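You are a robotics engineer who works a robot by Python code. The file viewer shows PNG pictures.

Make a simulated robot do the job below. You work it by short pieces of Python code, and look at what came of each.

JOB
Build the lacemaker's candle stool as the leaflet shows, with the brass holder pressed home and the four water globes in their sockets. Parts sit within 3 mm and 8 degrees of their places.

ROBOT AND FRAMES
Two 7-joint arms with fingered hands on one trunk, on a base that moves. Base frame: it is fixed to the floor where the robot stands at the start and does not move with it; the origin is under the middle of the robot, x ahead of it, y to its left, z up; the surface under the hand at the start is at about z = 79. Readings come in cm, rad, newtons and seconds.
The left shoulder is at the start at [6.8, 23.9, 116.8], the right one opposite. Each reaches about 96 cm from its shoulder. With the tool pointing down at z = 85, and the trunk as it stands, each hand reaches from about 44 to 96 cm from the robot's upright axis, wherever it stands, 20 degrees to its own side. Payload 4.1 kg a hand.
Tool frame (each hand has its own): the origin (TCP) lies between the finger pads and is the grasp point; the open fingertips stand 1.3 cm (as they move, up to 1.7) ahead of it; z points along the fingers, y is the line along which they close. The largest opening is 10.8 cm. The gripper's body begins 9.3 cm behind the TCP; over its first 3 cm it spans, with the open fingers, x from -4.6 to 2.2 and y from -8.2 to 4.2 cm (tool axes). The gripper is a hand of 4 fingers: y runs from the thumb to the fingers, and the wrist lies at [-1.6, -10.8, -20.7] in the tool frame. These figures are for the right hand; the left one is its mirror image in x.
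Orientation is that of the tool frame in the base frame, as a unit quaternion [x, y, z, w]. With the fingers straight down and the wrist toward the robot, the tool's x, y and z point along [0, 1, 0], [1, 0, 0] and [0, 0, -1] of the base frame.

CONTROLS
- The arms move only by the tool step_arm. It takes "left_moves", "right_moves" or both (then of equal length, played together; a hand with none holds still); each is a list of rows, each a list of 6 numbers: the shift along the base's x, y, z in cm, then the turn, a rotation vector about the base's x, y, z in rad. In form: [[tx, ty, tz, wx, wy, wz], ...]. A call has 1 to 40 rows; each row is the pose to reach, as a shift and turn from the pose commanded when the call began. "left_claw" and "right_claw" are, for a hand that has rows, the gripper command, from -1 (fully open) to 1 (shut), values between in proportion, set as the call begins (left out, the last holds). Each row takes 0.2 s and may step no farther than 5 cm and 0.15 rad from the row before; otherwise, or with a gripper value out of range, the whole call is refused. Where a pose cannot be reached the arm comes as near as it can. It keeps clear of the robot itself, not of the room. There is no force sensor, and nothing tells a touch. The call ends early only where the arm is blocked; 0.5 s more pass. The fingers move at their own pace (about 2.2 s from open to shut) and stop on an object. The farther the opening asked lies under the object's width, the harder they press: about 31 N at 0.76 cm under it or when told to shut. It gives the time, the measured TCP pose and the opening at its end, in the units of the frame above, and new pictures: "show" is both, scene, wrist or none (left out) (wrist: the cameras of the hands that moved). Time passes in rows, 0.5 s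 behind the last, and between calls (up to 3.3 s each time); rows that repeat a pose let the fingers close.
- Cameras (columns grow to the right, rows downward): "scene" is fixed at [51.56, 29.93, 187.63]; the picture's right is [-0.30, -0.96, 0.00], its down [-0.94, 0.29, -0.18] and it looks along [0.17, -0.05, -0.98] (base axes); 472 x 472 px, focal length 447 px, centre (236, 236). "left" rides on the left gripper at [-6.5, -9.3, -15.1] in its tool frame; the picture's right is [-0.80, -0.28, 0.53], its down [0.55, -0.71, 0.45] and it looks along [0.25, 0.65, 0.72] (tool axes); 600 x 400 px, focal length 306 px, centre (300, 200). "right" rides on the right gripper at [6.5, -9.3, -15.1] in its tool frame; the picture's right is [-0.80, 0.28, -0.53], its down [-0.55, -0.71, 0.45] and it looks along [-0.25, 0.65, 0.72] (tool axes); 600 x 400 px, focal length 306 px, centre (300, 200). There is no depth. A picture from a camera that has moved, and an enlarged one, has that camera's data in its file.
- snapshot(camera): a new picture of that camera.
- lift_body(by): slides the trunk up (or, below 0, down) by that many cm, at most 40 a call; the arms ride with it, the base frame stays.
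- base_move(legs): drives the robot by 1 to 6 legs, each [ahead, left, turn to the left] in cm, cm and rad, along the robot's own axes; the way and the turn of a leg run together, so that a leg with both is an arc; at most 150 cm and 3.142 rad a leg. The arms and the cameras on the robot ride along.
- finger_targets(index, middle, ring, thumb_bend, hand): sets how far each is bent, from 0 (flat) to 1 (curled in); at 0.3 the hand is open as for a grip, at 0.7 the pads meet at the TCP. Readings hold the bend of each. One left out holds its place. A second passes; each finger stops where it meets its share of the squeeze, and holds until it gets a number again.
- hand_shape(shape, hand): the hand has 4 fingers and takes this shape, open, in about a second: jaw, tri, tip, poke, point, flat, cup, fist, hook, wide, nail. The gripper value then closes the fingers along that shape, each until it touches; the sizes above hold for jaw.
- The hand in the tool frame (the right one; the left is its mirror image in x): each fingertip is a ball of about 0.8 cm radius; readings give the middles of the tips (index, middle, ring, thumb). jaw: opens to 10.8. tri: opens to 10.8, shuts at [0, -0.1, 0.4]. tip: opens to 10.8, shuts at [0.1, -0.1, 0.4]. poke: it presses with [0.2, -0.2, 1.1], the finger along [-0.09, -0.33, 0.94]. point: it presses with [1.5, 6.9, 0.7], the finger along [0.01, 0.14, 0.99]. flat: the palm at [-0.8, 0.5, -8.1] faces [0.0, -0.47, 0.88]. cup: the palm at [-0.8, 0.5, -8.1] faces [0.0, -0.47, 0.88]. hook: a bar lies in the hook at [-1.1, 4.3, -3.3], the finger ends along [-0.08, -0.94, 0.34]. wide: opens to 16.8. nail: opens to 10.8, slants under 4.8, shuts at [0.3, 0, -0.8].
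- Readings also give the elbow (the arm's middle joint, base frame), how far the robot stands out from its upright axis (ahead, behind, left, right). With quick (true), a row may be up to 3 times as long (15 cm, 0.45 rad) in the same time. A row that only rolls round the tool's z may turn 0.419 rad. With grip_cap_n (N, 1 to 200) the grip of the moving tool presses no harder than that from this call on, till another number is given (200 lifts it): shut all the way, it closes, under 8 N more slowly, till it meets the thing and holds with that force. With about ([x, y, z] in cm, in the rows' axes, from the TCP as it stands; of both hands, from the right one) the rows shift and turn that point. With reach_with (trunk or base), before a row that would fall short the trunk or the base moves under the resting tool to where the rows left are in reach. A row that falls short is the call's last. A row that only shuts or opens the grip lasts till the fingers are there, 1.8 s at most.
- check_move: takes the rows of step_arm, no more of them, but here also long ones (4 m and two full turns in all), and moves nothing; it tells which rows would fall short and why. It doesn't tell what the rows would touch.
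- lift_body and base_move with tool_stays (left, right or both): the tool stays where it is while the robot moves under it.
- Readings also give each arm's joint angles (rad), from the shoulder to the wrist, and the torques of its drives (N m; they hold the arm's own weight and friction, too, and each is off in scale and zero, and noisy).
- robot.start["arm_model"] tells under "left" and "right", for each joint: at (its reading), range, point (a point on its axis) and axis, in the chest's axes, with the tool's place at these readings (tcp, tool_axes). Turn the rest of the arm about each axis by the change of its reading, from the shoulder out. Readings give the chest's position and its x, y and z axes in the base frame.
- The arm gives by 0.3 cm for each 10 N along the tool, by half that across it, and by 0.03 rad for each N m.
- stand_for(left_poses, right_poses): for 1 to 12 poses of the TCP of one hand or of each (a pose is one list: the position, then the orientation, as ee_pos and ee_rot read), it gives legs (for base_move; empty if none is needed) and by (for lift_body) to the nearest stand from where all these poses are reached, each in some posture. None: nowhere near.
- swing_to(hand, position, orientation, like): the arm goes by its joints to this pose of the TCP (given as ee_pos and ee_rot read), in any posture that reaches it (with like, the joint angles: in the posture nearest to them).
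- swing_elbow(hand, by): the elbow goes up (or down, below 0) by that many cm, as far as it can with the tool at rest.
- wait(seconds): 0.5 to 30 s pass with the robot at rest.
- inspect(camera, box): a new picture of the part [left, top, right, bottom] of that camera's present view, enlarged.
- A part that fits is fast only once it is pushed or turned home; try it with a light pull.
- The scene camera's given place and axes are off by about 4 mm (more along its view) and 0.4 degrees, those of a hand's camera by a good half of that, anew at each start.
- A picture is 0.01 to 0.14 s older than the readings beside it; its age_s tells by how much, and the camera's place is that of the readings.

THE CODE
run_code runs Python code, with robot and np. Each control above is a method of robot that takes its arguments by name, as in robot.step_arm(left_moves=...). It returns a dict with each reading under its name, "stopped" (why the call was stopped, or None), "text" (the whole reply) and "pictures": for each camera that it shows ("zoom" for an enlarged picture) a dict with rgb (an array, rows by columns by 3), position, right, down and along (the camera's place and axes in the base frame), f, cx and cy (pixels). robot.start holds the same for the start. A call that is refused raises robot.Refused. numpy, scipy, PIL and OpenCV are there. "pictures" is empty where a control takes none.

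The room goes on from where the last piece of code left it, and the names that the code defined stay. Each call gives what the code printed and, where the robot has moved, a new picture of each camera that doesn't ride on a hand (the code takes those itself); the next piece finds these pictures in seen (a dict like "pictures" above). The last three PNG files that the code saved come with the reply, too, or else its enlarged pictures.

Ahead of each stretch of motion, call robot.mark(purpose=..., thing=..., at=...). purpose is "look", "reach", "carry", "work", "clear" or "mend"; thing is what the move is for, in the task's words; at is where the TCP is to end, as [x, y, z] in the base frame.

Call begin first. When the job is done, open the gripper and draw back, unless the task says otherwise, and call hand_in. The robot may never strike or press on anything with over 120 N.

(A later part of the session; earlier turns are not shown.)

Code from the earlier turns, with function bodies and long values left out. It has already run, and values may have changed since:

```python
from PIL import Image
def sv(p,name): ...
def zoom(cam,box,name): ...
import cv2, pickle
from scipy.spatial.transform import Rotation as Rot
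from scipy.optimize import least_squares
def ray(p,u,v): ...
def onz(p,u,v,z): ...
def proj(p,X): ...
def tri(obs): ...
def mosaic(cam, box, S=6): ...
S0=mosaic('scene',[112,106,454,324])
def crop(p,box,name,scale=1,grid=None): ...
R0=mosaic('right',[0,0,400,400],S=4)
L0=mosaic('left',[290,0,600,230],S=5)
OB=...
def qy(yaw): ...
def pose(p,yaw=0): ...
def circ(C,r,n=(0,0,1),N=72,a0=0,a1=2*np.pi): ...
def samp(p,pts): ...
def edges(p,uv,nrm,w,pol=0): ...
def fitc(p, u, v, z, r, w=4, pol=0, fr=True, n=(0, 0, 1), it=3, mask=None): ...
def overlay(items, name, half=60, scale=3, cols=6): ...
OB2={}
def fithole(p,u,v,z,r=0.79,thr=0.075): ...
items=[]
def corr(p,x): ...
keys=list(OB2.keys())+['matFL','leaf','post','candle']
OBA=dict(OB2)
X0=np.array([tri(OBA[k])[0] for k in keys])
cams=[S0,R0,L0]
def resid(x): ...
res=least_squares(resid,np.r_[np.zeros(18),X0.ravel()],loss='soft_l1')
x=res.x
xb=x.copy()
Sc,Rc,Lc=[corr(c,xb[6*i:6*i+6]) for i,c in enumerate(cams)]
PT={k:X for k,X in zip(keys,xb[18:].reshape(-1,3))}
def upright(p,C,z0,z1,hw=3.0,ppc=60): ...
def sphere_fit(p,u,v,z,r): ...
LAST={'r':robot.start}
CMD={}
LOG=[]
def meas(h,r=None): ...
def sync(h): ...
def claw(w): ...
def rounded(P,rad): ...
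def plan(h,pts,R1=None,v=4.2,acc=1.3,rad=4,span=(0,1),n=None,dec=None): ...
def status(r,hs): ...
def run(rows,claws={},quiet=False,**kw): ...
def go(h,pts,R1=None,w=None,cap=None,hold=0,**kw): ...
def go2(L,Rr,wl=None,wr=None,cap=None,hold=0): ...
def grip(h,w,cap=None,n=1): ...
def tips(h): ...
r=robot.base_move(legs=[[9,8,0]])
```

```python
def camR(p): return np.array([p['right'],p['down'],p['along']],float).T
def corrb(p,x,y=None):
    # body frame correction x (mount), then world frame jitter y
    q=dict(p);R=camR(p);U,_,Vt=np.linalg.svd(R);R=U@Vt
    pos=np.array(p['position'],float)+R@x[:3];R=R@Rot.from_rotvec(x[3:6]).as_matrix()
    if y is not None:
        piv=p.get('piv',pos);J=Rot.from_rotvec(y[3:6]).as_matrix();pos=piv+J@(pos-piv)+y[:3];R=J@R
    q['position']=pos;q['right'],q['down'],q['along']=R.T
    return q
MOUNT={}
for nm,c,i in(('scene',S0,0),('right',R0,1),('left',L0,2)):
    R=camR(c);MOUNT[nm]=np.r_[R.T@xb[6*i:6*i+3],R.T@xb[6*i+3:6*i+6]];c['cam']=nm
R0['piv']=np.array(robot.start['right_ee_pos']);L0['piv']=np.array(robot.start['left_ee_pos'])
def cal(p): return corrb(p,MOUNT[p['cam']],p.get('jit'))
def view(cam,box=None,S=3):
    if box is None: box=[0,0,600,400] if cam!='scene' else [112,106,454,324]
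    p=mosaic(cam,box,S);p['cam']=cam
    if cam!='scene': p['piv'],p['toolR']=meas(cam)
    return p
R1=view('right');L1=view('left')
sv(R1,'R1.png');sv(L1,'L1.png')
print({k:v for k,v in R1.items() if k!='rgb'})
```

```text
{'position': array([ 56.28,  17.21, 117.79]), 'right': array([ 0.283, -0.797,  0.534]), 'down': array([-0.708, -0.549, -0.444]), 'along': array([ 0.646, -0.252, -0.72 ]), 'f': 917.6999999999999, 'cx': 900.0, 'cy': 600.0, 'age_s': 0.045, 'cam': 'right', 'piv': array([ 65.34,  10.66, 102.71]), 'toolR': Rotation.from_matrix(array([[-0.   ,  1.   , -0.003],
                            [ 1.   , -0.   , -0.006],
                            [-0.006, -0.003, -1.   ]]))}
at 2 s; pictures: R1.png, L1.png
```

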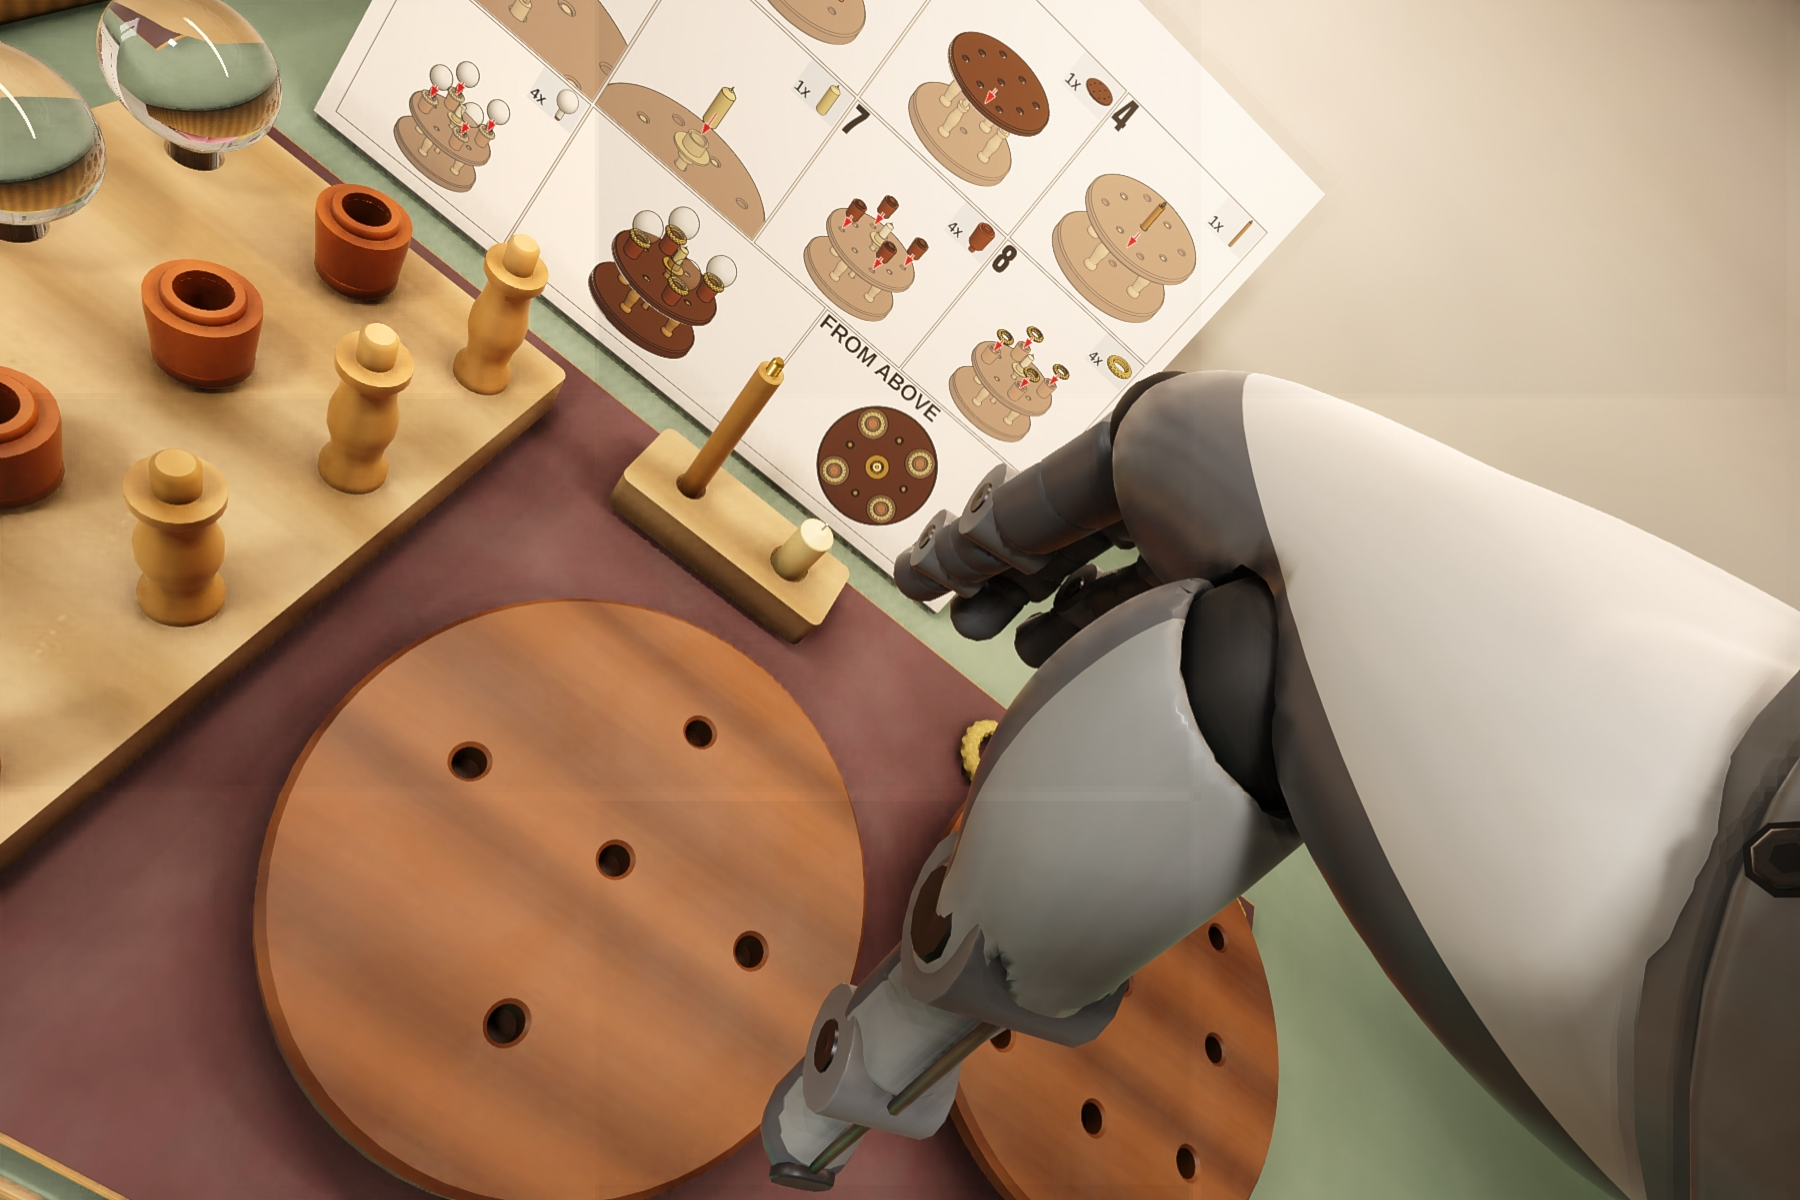

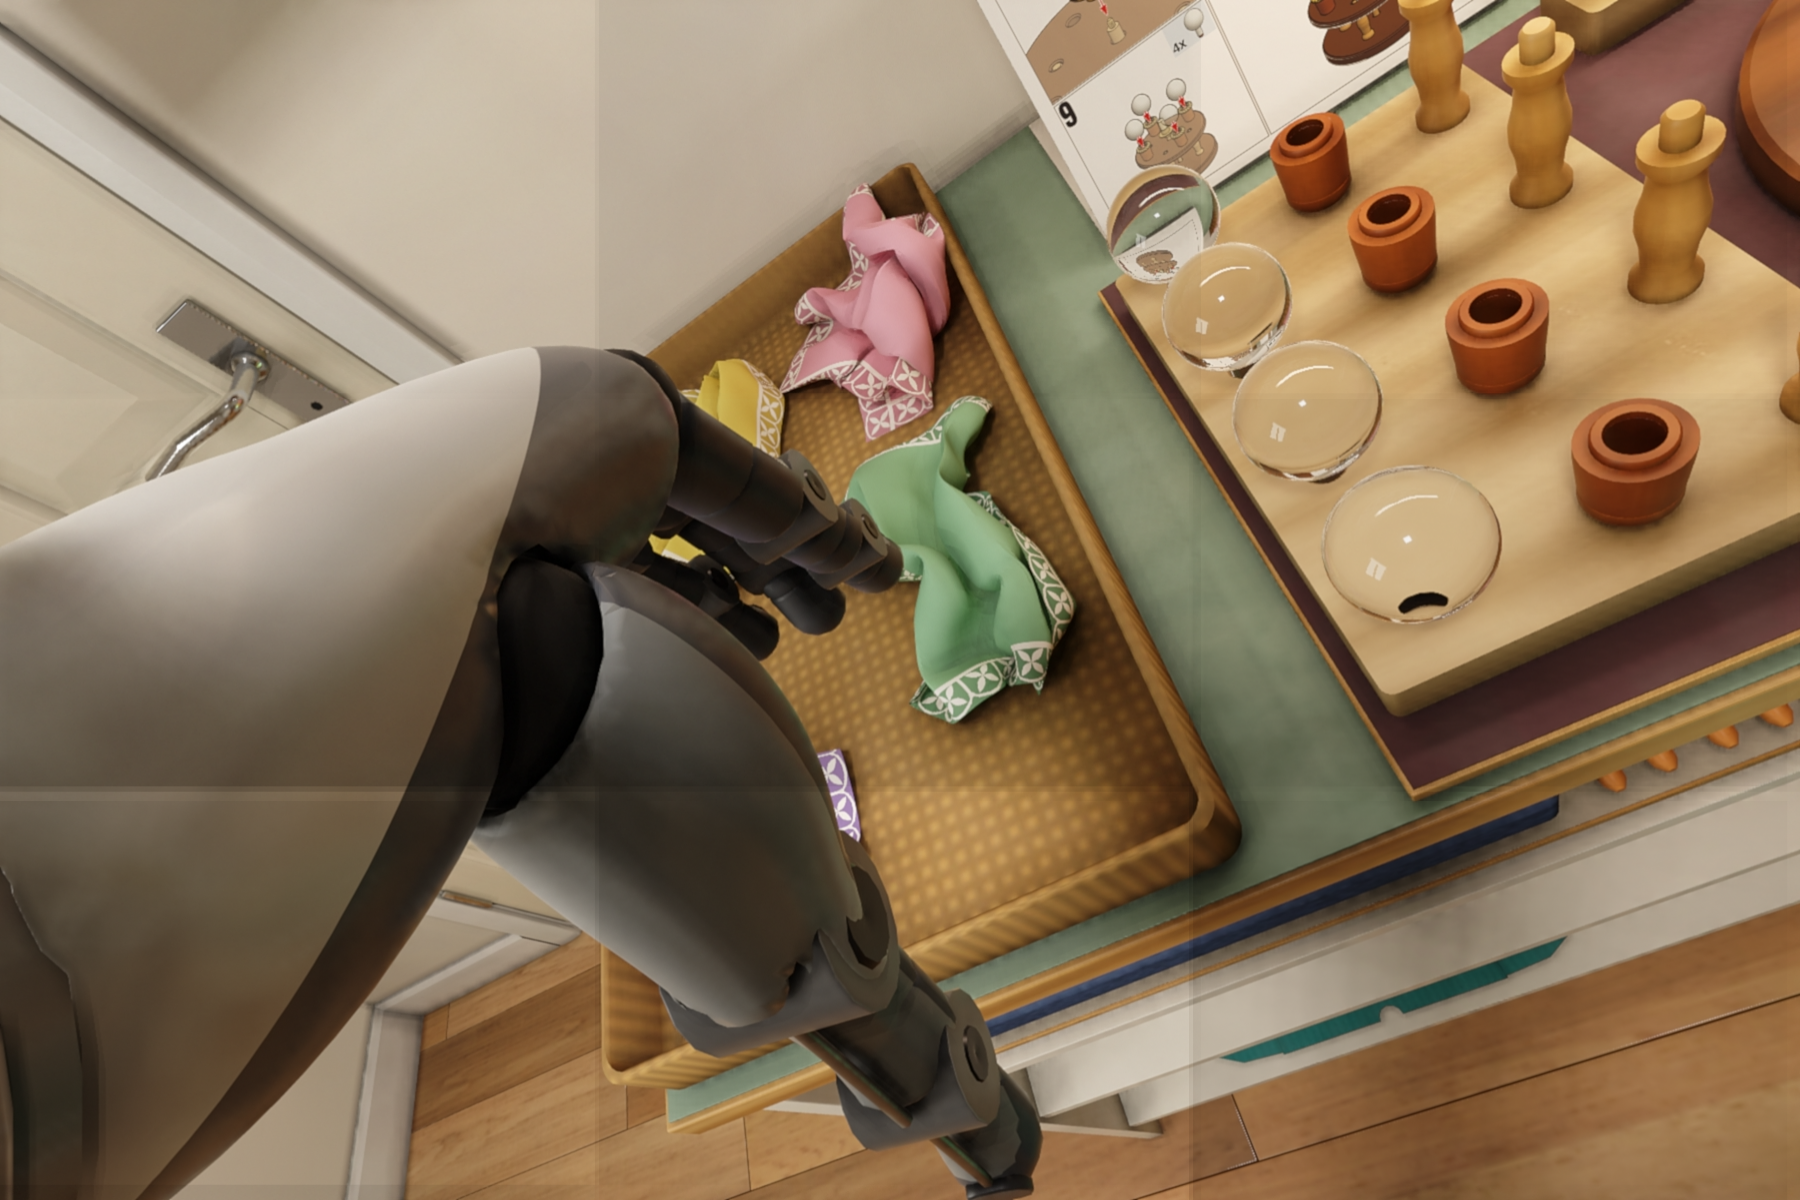

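```python
LM={}  # name -> dict(X, kind)
for k in ['bc','bfar','bright','bnear','bleft']: LM[k]=dict(X=PT[k].copy(),kind='hole')
for i in '1234':
    LM['leg'+i]=dict(X=PT['leg'+i].copy(),kind='leg');LM['cup'+i]=dict(X=PT['cup'+i].copy(),kind='cup')
tp={'tc':(1559,379),'tfar':(1517,228),'tright':(1716,345),'tnear':(1603,531),'tleft':(1402,411),'tFL':(1385,274),'tFR':(1658,217),'tNR':(1736,483),'tNL':(1458,542)}
for k,(u,v) in tp.items(): LM[k]=dict(X=onz(Sc,u,v,82.935),kind='hole')
KR={'hole':(0.78,1),'leg':(0.455,-1),'cup':(0.89,1)}
def normals(uv):
    tg=np.roll(uv,-1,0)-np.roll(uv,1,0);nr=np.stack([tg[:,1],-tg[:,0]],1);nr/=np.linalg.norm(nr,axis=1)[:,None]
    return nr*np.sign(((uv-uv.mean(0))*nr).sum(1))[:,None]
def coarse(p,X,r,pol,rng=0.45,n=(0,0,1)):
    uv=proj(p,circ(X,r,n,N=40));nr=normals(uv);sc=p['f']/((X-p['position'])@p['along'])
    m=max(rng*sc,2);g=np.arange(-m,m+.1,max(m/14,0.6));O=np.stack(np.meshgrid(g,g),-1).reshape(-1,2)
    d=max(1.2,m/14)
    a=np.log(samp(p,uv[None]+O[:,None]+d*nr[None])+8);b=np.log(samp(p,uv[None]+O[:,None]-d*nr[None])+8)
    s=(pol*(a-b).sum(-1) if pol else np.abs(a-b).sum(-1));s=np.clip(s,-0.35,0.35).mean(1)
    k=s.argmax();return proj(p,X)+O[k],s[k]
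def inview(p,X,m=8):
    if (X-p['position'])@p['along']<3: return False
    u,v=proj(p,X);H,W=p['rgb'].shape[:2];return m<u<W-m and m<v<H-m
def measure(p,names,show='ov.png',rng=0.45):
    pc=cal(p);samp(pc,np.zeros((1,2)));out={};items=[]
    for k in names:
        X=LM[k]['X'];r,pol=KR[LM[k]['kind']]
        if not all(inview(pc,q,2) for q in circ(X,r,N=8)): continue
        (u,v),s=coarse(pc,X,r,pol,rng)
        a=fithole(pc,u,v,X[2],r) if LM[k]['kind']=='hole' else fitc(pc,u,v,X[2],r,w=3,pol=pol)
        ok=s>0.12 and a[3]<0.5 and abs(a[2]-r)<0.035
        print(k,'score %.2f r %.3f res %.2f'%(s,a[2],a[3]),'d',np.round(onz(pc,a[0],a[1],X[2])-X,2)[:2],'' if ok else 'REJECT')
        if ok: out[k]=(a[0],a[1]);items.append((pc,[circ(onz(pc,a[0],a[1],X[2]),a[2],N=24)]))
    if show and items: overlay(items,show,half=50,scale=2,cols=8)
    p['obs']=out;return out
VIEWS=[]
for p in (S0,R0,L0):
    p['obs']={k:(u,v) for k,o in OB2.items() for q,u,v in o if q is p and k in LM};VIEWS.append(p)
o=dict(S0['obs']);measure(S0,list(tp));S0['obs'].update(o)
R0['obs']['tleft']=OB2['t1'][1][1:];R0['obs']['tNL']=OB2['t2'][1][1:]
measure(R1,list(LM),'ov1.png');measure(L1,list(LM),'ov2.png')
```

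```text
tc score 0.35 r 0.767 res 0.30 d [ 0.02 -0.06] 
tfar score 0.34 r 0.770 res 0.15 d [-0.   -0.04] 
tright score 0.34 r 0.774 res 0.26 d [-0.02 -0.01] 
tnear score 0.35 r 0.775 res 0.19 d [-0.04 -0.01] 
tleft score 0.35 r 0.769 res 0.22 d [-0.02 -0.05] 
tFL score 0.35 r 0.770 res 0.16 d [-0.02 -0.04] 
tFR score 0.33 r 0.768 res 0.20 d [-0.04 -0.03] 
tNR score 0.34 r 0.775 res 0.21 d [-0.04 -0.01] 
tNL score 0.35 r 0.773 res 0.17 d [-0.03 -0.04] 
bc score 0.35 r 0.773 res 0.20 d [-0.04 -0.15] 
bfar score 0.35 r 0.757 res 0.28 d [-0.04 -0.16] 
bright score 0.35 r 0.766 res 0.18 d [-0.05 -0.14] 
bnear score 0.35 r 0.777 res 0.13 d [-0.04 -0.14] 
bleft score 0.35 r 0.775 res 0.13 d [-0.04 -0.15] 
leg2 score 0.27 r 0.451 res 0.10 d [-0.05 -0.17] 
leg3 score 0.34 r 0.460 res 0.12 d [-0.04 -0.17] 
cup3 score 0.35 r 0.892 res 0.13 d [-0.04 -0.18] 
leg4 score 0.17 r 0.380 res 0.15 d [-0.32 -0.18] REJECT
cup4 score 0.35 r 0.889 res 0.12 d [-0.04 -0.18] 
tc score 0.11 r 0.777 res 0.00 d [-0.08 -0.15] REJECT
tfar score 0.00 r 0.780 res 0.00 d [-0.33 -0.28] REJECT
tright score 0.30 r 0.764 res 0.22 d [-0.13 -0.08] 
tnear score 0.31 r 0.766 res 0.26 d [-0.12 -0.11] 
tleft score 0.00 r 0.780 res 0.00 d [0.35 0.  ] REJECT
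tFL score 0.02 r 0.780 res 0.00 d [ 0.14 -0.31] REJECT
tFR score 0.30 r 0.757 res 0.25 d [-0.15 -0.12] 
tNR score 0.25 r 0.764 res 0.17 d [-0.13 -0.1 ] 
tNL score 0.15 r 0.716 res 0.13 d [-0.16 -0.19] REJECT
cup1 score 0.35 r 0.893 res 0.12 d [-0.06 -0.17] 
leg2 score 0.35 r 0.461 res 0.10 d [-0.02 -0.2 ] 
cup2 score 0.35 r 0.889 res 0.12 d [-0.03 -0.17] 
leg3 score 0.35 r 0.467 res 0.11 d [ 0.02 -0.2 ] 
cup3 score 0.35 r 0.882 res 0.12 d [-0.01 -0.17] 
cup4 score 0.35 r 0.877 res 0.12 d [ 0.02 -0.16]
at 2 s; pictures: ov.png, ov1.png, ov2.png
```

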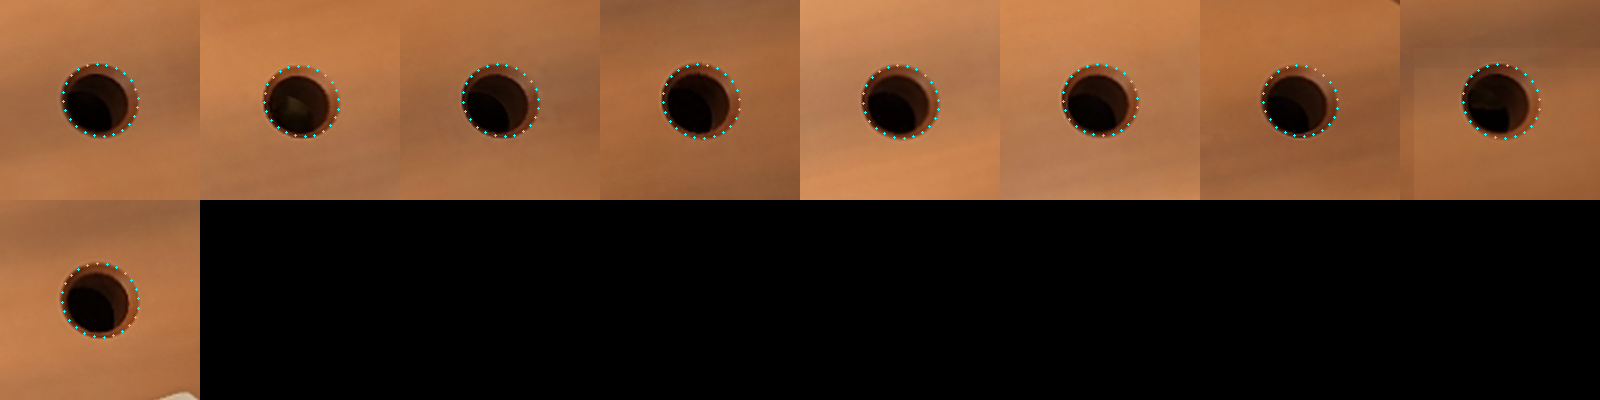

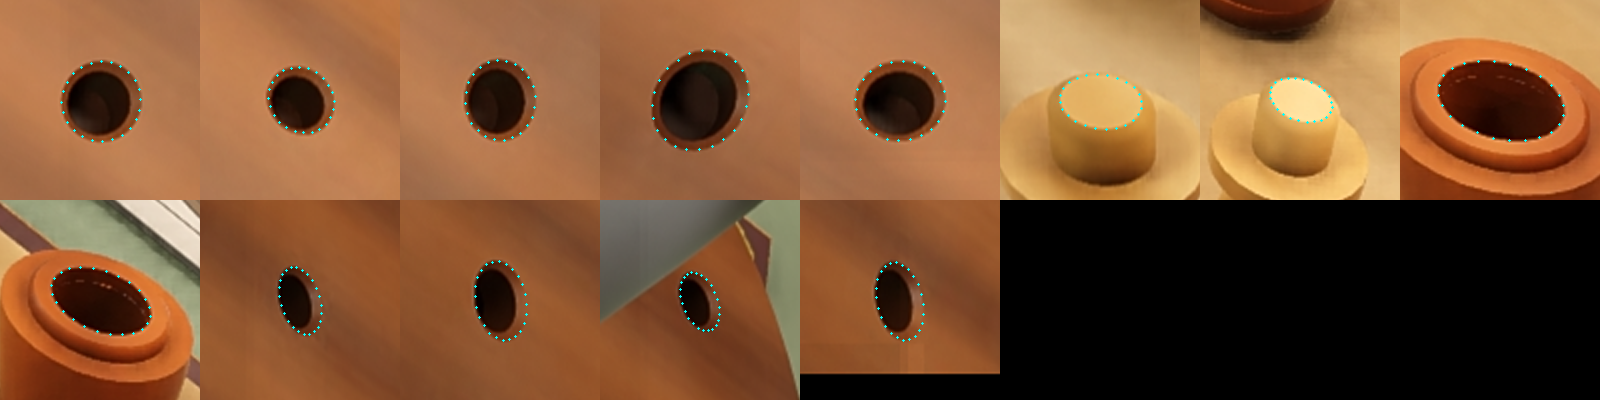

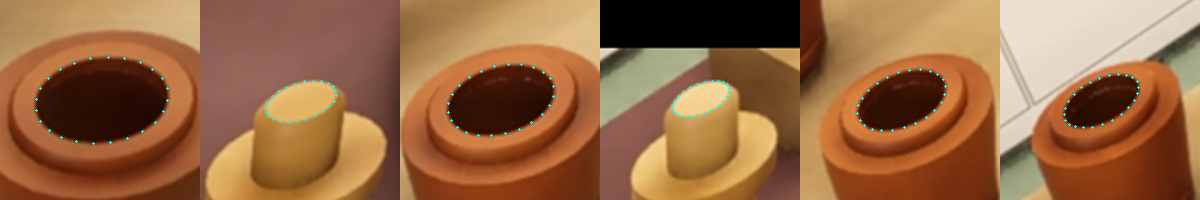

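```python
FLAT=[['bc','bfar','bright','bnear','bleft'],['leg1','leg2','leg3','leg4'],['cup1','cup2','cup3','cup4'],list(tp)]
R0['old']=True;L0['old']=True
def BA(verbose=True,sp=0.04,sr=0.0015):
    names=sorted({k for p in VIEWS for k in p['obs']});hv=[p for p in VIEWS if p['cam']!='scene']
    ix={k:i for i,k in enumerate(names)};cn=['scene','right','left']
    x0=np.r_[np.concatenate([MOUNT[c] for c in cn]),np.concatenate([p.get('jit',np.zeros(6)) for p in hv]),np.concatenate([LM[k]['X'] for k in names])]
    o=18+6*len(hv);Xp=x0[o:].reshape(-1,3).copy()
    lite=[({k:p[k] for k in('position','right','down','along','f','cx','cy','piv') if k in p},cn.index(p['cam']),[q is p for q in hv].index(True) if p['cam']!='scene' else None,[ix[k] for k in p['obs']],np.array(list(p['obs'].values())),p.get('old')) for p in VIEWS if p['obs']]
    def f(x):
        X=x[o:].reshape(-1,3);r=[]
        for p,ci,hi,ii,uv,old in lite:
            y=None if hi is None else x[18+6*hi:24+6*hi]
            r.append(((proj(corrb(p,x[6*ci:6*ci+6],y),X[ii])-uv)/0.35).ravel())
        for hi,p in enumerate(hv):
            y=x[18+6*hi:24+6*hi];r.append(y[:3]/(np.array([0.2,0.2,sp]) if p.get('old') else sp));r.append(y[3:]/sr)
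        r+=[x[0:3]/np.array([0.3,0.3,0.6]),x[3:6]/0.005,x[6:9]/0.2,x[9:12]/0.004,x[12:15]/0.2,x[15:18]/0.004]
        for g in FLAT:
            g=[ix[k] for k in g if k in ix]
            if g: r.append((X[g,2]-X[g,2].mean())/0.015)
        r.append(((X-Xp)/2.0).ravel())
        return np.concatenate(r)
    res=least_squares(f,x0,loss='soft_l1',x_scale='jac',max_nfev=30);x=res.x
    for i,c in enumerate(cn): MOUNT[c]=x[6*i:6*i+6]
    for i,p in enumerate(hv): p['jit']=x[18+6*i:24+6*i]
    for k,X in zip(names,x[o:].reshape(-1,3)): LM[k]['X']=X
    if verbose:
        print('cost',res.cost,'n',len(res.fun))
        for c in cn: print(c,MOUNT[c]*[1,1,1,57.3,57.3,57.3])
        for p in hv[-8:]: print('jit',p['cam'],p['jit']*[1,1,1,57.3,57.3,57.3])
VIEWS+=[R1,L1];BA()
for k in LM: print(k,LM[k]['X'])
robot.mark(purpose='reach',thing='first leg',at=[62,29.8,94])
r=robot.hand_shape(shape='tri',hand='left');LAST['r']=r;print(r['left_fingertips'],r['left_finger_gap'],r['left_bend'],r['left_ee_pos'])
L=dict(pts=[[61.0,33,100],[62,29.8,94]],R1=qy(0),rad=8);Rr=dict(pts=[[68,-20,100]],R1=qy(np.radians(55)))
a=plan('left',**L);b=plan('right',**Rr);print(len(a),len(b))
print(robot.check_move(left_moves=a)['text'][:300]);print(robot.check_move(right_moves=b)['text'][:300])
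```

```text
cost 8.121247883604727 n 256
scene [ 0.485 -0.117 -0.135 -0.013  0.198  0.232]
right [-0.13  -0.032 -0.267  0.106  0.321 -0.072]
left [ 0.024 -0.038  0.291 -0.146 -0.072 -0.218]
jit right [-0.043 -0.097 -0.007 -0.024 -0.03  -0.031]
jit left [-0.092 -0.089  0.016 -0.041 -0.018  0.033]
jit right [-0.003  0.01   0.01  -0.003  0.002  0.032]
jit left [ 0.009  0.003 -0.022  0.041  0.024  0.001]
bc [69.06  11.483 81.86 ]
bfar [75.664 10.877 81.868]
bright [68.456  4.889 81.864]
bnear [62.469 12.085 81.861]
bleft [69.666 18.074 81.867]
leg1 [61.971 29.743 90.405]
cup1 [62.565 36.238 86.091]
leg2 [69.754 29.03  90.406]
cup2 [70.353 35.527 86.093]
leg3 [77.541 28.317 90.403]
cup3 [78.139 34.814 86.094]
leg4 [85.324 27.607 90.401]
cup4 [85.927 34.1   86.091]
tc [ 75.369 -13.28   83.053]
tfar [ 81.963 -13.89   83.053]
tright [ 74.764 -19.871  83.051]
tnear [ 68.77  -12.669  83.053]
tleft [75.974 -6.69  83.054]
tFL [81.697 -8.018 83.053]
tFR [ 80.631 -19.607  83.052]
tNR [ 69.035 -18.531  83.054]
tNL [70.106 -6.957 83.054]
[[-1.0, 6.12, 0.4], [1.02, 6.15, 0.41], [2.68, -0.82, -5.73], [0.73, -6.11, 0.19]] 10.55 [0.3, 0.3, 0.94, 0.31] [54.19, 58.01, 104.7]
11 11
every row is in reach
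left fingertips at the last pose, as now bent (base frame): [[67.9, 28.6, 93.8], [67.9, 30.6, 93.8], [61.0, 32.2, 99.9], [55.7, 30.3, 94.0]]
right hand would fall short: row 8, 9, 10, 11 (row 8: joint 7 at its end (1 is at the shoulder); short by 2.5 cm and 0.07 rad; another posture of the arm reaches the last pose; with reach_with the robot looks for a place from which the rows are in reach)
right fingertips at the last pose, as now ben
at 3 s; pictures: scene
```

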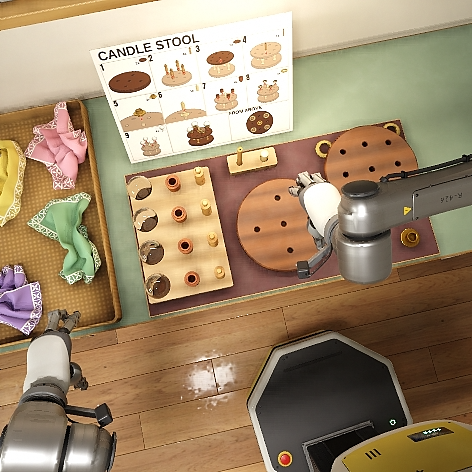

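```python
print(LAST['r']['right_ee_pos'],LAST['r']['robot x, y, heading'],LAST['r']['left_ee_rot'],LAST['r']['right_ee_rot'])
AM=robot.start['arm_model']
def FK(h,q,r=None):
    r=r or LAST['r'];m=AM[h];T=np.eye(4);pts=[]
    for i in range(7):
        a=np.array(m['axis'][i]);a/=np.linalg.norm(a);p=np.array(m['point'][i]);R=Rot.from_rotvec(a*(q[i]-m['at'][i])).as_matrix()
        pts.append(T[:3,:3]@p+T[:3,3]);M=np.eye(4);M[:3,:3]=R;M[:3,3]=p-R@p;T=T@M
    C=np.array(r['chest axes']).T;c=np.array(r['chest position'])
    return c+C@(T[:3,:3]@np.array(m['tcp'])+T[:3,3]),Rot.from_matrix(C@T[:3,:3]@np.array(m['tool_axes']).T),np.array(pts)@C.T+c
def IKs(h,p,R,n=40,seed=0):
    rg=np.array(AM[h]['range']);rs=np.random.RandomState(seed);out=[]
    for i in range(n):
        q0=rg[:,0]+rs.rand(7)*(rg[:,1]-rg[:,0])
        def f(q):
            a,b,_=FK(h,q);return np.r_[(a-p)/10,(b*R.inv()).as_rotvec()]
        s=least_squares(f,q0,bounds=(rg[:,0],rg[:,1]),max_nfev=60)
        if s.cost<1e-6: out.append((s.x,FK(h,s.x)[2][3],np.minimum(s.x-rg[:,0],rg[:,1]-s.x).min()))
    return out
def chk(h,pts,R1=None,**kw):
    t=robot.check_move(**{h+'_moves':plan(h,pts,R1,**kw)})['text'];return t.split('\n')[0][:260]
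for p in ([68,-20,100],[62,-18,100],[72,-22,100],[60,-12,100],[74.5,-24,95]):
    for yw in (0,25,40,55):
        print(p,yw,chk('right',[p],qy(np.radians(yw))))
```

```text
[65.21, 10.41, 102.74] [9.0, 8.19, -0.005] [0.707, 0.707, -0.001, 0.001] [0.707, 0.707, -0.002, 0.001]
[68, -20, 100] 0 every row is in reach
[68, -20, 100] 25 every row is in reach
[68, -20, 100] 40 right hand would fall short: row 9, 10, 11 (row 9: joint 7 at its end (1 is at the shoulder); short by 0.7 cm and 0.017 rad; another posture of the arm reaches the last pose; with reach_with the robot looks for a place from which the rows are in reach)
[68, -20, 100] 55 right hand would fall short: row 8, 9, 10, 11 (row 8: joint 7 at its end (1 is at the shoulder); short by 2.5 cm and 0.07 rad; another posture of the arm reaches the last pose; with reach_with the robot looks for a place from which the rows are in reach)
[62, -18, 100] 0 every row is in reach
[62, -18, 100] 25 every row is in reach
[62, -18, 100] 40 right hand would fall short: row 11 (row 11: joint 7 at its end (1 is at the shoulder); short by 0.5 cm and 0.052 rad; another posture of the arm reaches the last pose; with reach_with the robot looks for a place from which the rows are in reach)
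[62, -18, 100] 55 right hand would fall short: row 9, 10, 11 (row 9: joint 7 at its end (1 is at the shoulder); short by 2.8 cm and 0.122 rad; another posture of the arm reaches the last pose; with reach_with the robot looks for a place from which the rows are in reach)
[72, -22, 100] 0 every row is in reach
[72, -22, 100] 25 every row is in reach
[72, -22, 100] 40 right hand would fall short: row 9, 10, 11, 12 (row 9: joint 7 at its end (1 is at the shoulder); short by 0.4 cm and 0.017 rad; another posture of the arm reaches the last pose; with reach_with the robot looks for a place from which the rows are in reach)
[72, -22, 100] 55 right hand would fall short: row 8, 9, 10, 11, 12 (row 8: joint 7 at its end (1 is at the shoulder); short by 1.2 cm and 0.035 rad; another posture of the arm reaches the last pose; with reach_with the robot looks for a place from which the rows are in reach)
[60, -12, 100] 0 every row is in reach
[60, -12, 100] 25 every row is in reach
[60, -12, 100] 40 every row is in reach
[60, -12, 100] 55 right hand would fall short: row 9, 10, 11 (row 9: joint 7 at its end (1 is at the shoulder); short by 0.6 cm and 0.017 rad; another posture of the arm reaches the last pose; with reach_with the robot looks for a place from which the rows are in reach)
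[74.5, -24, 95] 0 every row is in reach
[74.5, -24, 95] 25 right hand would fall short: row 11, 12 (row 11: joint 7 at its end (1 is at the shoulder); short by 0.3 cm and 0.0 rad; another posture of the arm reaches the last pose; with reach_with the robot looks for a place from which the rows are in reach)
[74.5, -24, 95] 40 right hand would fall short: row 9, 10, 11, 12 (row 9: joint 7 at its end (1 is at the shoulder); short by 1.6 cm and 0.035 rad; another posture of the arm reaches the last pose; with reach_with the robot looks for a place from which the rows are in reach)
[74.5, -24, 95] 55 right hand would fall short: row 8, 9, 10, 11, 12 (row 8: joint 7 at its end (1 is at the shoulder); short by 2.1 cm and 0.052 rad; another posture of the arm reaches the last pose; with reach_with the robot looks for a place from which the rows are in reach)
at 3 s; pictures: scene
```

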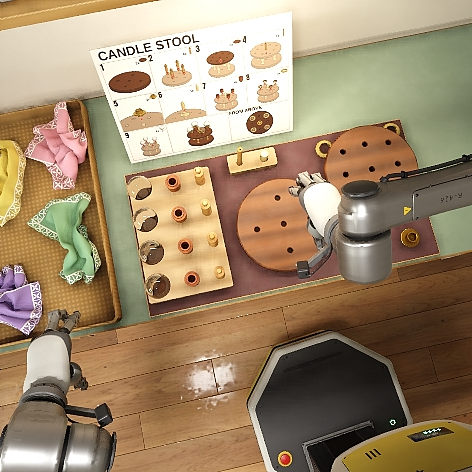

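```python
sync('left');sync('right')
R2=view('right',[0,0,400,400]);print(R2['position'],R1['position'])
measure(R2,['bc','bfar','bright','bnear','bleft','leg2','leg3','cup3','cup4'],None)
print({k:np.round(np.array(R2['obs'][k])-R1['obs'][k],2) for k in R2['obs']})
def track(h,q,poses):
    rg=np.array(AM[h]['range']);q=np.array(q,float)
    for p,R in poses:
        for it in range(20):
            a,b,_=FK(h,q);e=np.r_[(p-a)/30,(R*b.inv()).as_rotvec()]
            if np.linalg.norm(e)<1e-4: break
            J=np.zeros((6,7))
            for j in range(7):
                d=np.zeros(7);d[j]=1e-5;a2,b2,_=FK(h,q+d);J[:,j]=np.r_[(a2-a)/30,(b2*b.inv()).as_rotvec()]/1e-5
            q=q+J.T@np.linalg.solve(J@J.T+1e-4*np.eye(6),e)
        print(np.round(p),np.round(q,2),np.round(FK(h,q)[2][3]))
    return q
def poses_of(h,rows): return [(CMD[h][0]+np.array(r[:3]),Rot.from_rotvec(r[3:])*CMD[h][1]) for r in rows]
track('right',LAST['r']['right_joint angles'],poses_of('right',plan('right',[[68,-20,100]],qy(np.radians(55)))))
track('right',LAST['r']['right_joint angles'],poses_of('right',plan('right',[[75,-24,82]],qy(0))))
```

```text
[ 56.01  16.94 117.83] [ 56.28  17.21 117.79]
bc score 0.35 r 0.770 res 0.12 d [-0.1  -0.09] 
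bfar score 0.35 r 0.751 res 0.29 d [-0.11 -0.09] 
bright score 0.35 r 0.765 res 0.19 d [-0.09 -0.08] 
bnear score 0.35 r 0.774 res 0.05 d [-0.09 -0.09] 
bleft score 0.35 r 0.772 res 0.14 d [-0.11 -0.1 ] 
leg2 score 0.27 r 0.447 res 0.08 d [-0.13 -0.13] 
leg3 score 0.35 r 0.454 res 0.13 d [-0.14 -0.12] 
cup3 score 0.35 r 0.889 res 0.12 d [-0.15 -0.15] 
cup4 score 0.35 r 0.885 res 0.12 d [-0.17 -0.14] 
{'bc': array([-2.89, -3.44]), 'bfar': array([-3.01, -2.63]), 'bright': array([-3.05, -3.84]), 'bnear': array([-2.8 , -4.52]), 'bleft': array([-2.76, -3.02]), 'leg2': array([-2.38, -2.76]), 'leg3': array([-3.21, -1.54]), 'cup3': array([-2.18, -0.55]), 'cup4': array([-2.72, -0.01])}
[ 65.  10. 103.] [ 1.62  0.67 -1.2   1.85 -2.04  1.57 -1.67] [ 55. -25. 125.]
[ 65.   8. 103.] [ 1.59  0.73 -1.2   1.89 -2.04  1.52 -1.74] [ 54. -28. 125.]
[ 66.   5. 102.] [ 1.55  0.83 -1.19  1.93 -2.02  1.43 -1.87] [ 53. -31. 124.]
[ 66.   1. 102.] [ 1.49  0.96 -1.17  1.96 -1.98  1.31 -2.05] [ 50. -36. 124.]
[ 66.  -3. 102.] [ 1.43  1.09 -1.16  1.97 -1.9   1.17 -2.29] [ 47. -40. 123.]
[ 67.  -7. 101.] [ 1.36  1.2  -1.15  1.94 -1.78  1.04 -2.57] [ 44. -44. 123.]
[ 67. -11. 101.] [ 1.29  1.29 -1.14  1.88 -1.62  0.94 -2.89] [ 41. -46. 122.]
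[ 68. -15. 100.] [ 1.21  1.35 -1.12  1.82 -1.44  0.9  -3.22] [ 39. -48. 122.]
[ 68. -18. 100.] [ 1.15  1.39 -1.09  1.76 -1.3   0.91 -3.47] [ 37. -49. 121.]
[ 68. -19. 100.] [ 1.11  1.4  -1.07  1.71 -1.23  0.93 -3.62] [ 36. -49. 120.]
[ 68. -20. 100.] [ 1.1   1.4  -1.07  1.7  -1.2   0.94 -3.68] [ 36. -49. 120.]
[ 65.  10. 102.] [ 1.62  0.66 -1.21  1.84 -2.05  1.58 -1.65] [ 55. -25. 125.]
[ 66.   8. 102.] [ 1.59  0.69 -1.22  1.86 -2.06  1.56 -1.66] [ 55. -26. 124.]
[ 66.   6. 100.] [ 1.56  0.75 -1.23  1.89 -2.08  1.53 -1.68] [ 54. -29. 123.]
[67.  3. 98.] [ 1.51  0.82 -1.24  1.91 -2.11  1.47 -1.71] [ 53. -31. 122.]
[68. -0. 96.] [ 1.45  0.89 -1.25  1.93 -2.14  1.41 -1.76] [ 52. -34. 121.]
[69. -4. 94.] [ 1.4   0.96 -1.27  1.93 -2.16  1.34 -1.8 ] [ 50. -37. 120.]
[70. -7. 92.] [ 1.35  1.02 -1.28  1.91 -2.18  1.26 -1.85] [ 48. -39. 120.]
[ 71. -10.  90.] [ 1.3   1.07 -1.29  1.89 -2.19  1.18 -1.91] [ 47. -41. 119.]
[ 72. -13.  88.] [ 1.26  1.12 -1.31  1.85 -2.2   1.09 -1.96] [ 45. -43. 118.]
[ 73. -17.  86.] [ 1.21  1.16 -1.32  1.8  -2.2   1.   -2.02] [ 44. -44. 118.]
[ 74. -20.  85.] [ 1.17  1.19 -1.34  1.73 -2.19  0.91 -2.09] [ 43. -45. 117.]
[ 74. -22.  83.] [ 1.15  1.2  -1.35  1.68 -2.17  0.85 -2.15] [ 42. -46. 117.]
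[ 75. -24.  82.] [ 1.13  1.21 -1.36  1.64 -2.15  0.8  -2.18] [ 42. -46. 116.]
[ 75. -24.  82.] [ 1.12  1.21 -1.36  1.63 -2.15  0.79 -2.2 ] [ 42. -46. 116.]
at 3 s; pictures: 155_zoom.png, 156_zoom.png, 157_zoom.png
```

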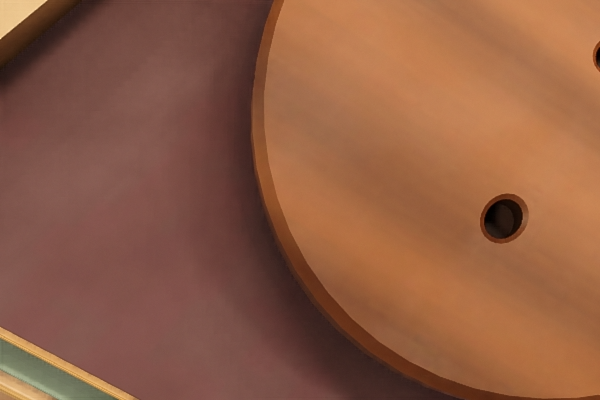

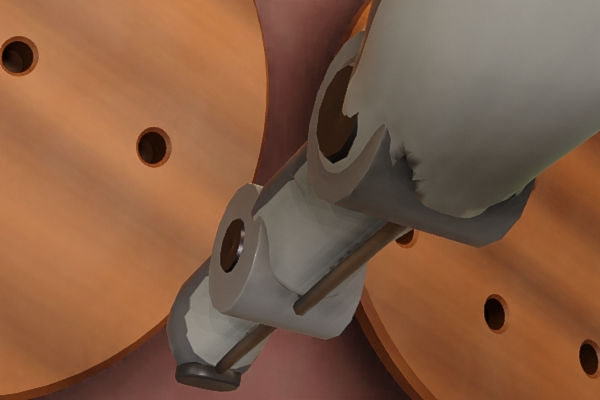

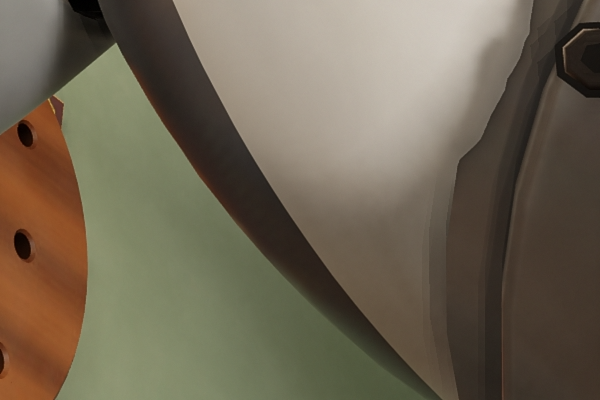

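```python
R1['old']=True;L1['old']=True;VIEWS.append(R2);BA(sp=0.06)
X=LM['leg1']['X'];print(X)
L=dict(pts=[[X[0]-0.6,X[1]+3,99],[X[0],X[1],93.0]],R1=qy(0),rad=8);Rr=dict(pts=[[62,-17,105]],R1=qy(np.radians(30)))
print(chk('left',**L));t=chk('right',**Rr);print(t)
if 'every row' in t:
    robot.mark(purpose='reach',thing='first leg',at=[float(X[0]),float(X[1]),86.3])
    r=go2(L,Rr,wl=4.8)
    print(tips('left'),r['left_joint angles'],r['right_joint angles'])
    L2=view('left');sv(L2,'L2.png');R3=view('right',[0,0,400,400]);sv(R3,'R3.png')
```

```text
cost 8.905129200028014 n 280
scene [ 0.497 -0.118 -0.139 -0.024  0.219  0.26 ]
right [-0.103 -0.09  -0.283  0.083  0.318 -0.044]
left [ 0.078 -0.007  0.201 -0.127 -0.037 -0.21 ]
jit right [-0.114 -0.135 -0.023 -0.047 -0.033 -0.031]
jit left [-0.011 -0.059  0.021 -0.031 -0.015  0.033]
jit right [-0.073 -0.036 -0.006 -0.026  0.003  0.031]
jit left [ 0.095  0.029 -0.039  0.028  0.019 -0.002]
jit right [ 0.009  0.031  0.047  0.047  0.006 -0.005]
[61.939 29.705 90.44 ]
every row is in reach
every row is in reach
t=6.1 left pos [61.86 29.83 93.04] err [-0.08  0.13  0.04] rot err [-0.001  0.001  0.   ] gap 4.62 elbow [ 39.  56. 134.] stopped None
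t=6.1 right pos [ 62.08 -17.08 104.87] err [ 0.08 -0.08 -0.13] rot err [ 0.     0.    -0.003] gap 10.74 elbow [ 33. -50. 126.] stopped None
[[-0.99  3.24  0.52]
 [ 1.02  3.08  0.45]
 [ 2.67 -0.77 -6.03]
 [ 0.3  -3.19  0.31]] [-1.152, 2.557, 0.77, 2.37, 0.581, -0.857, 2.023] [1.258, 1.536, -1.049, 2.056, -1.569, 0.984, -2.773]
at 6 s; pictures: scene, L2.png, R3.png
```

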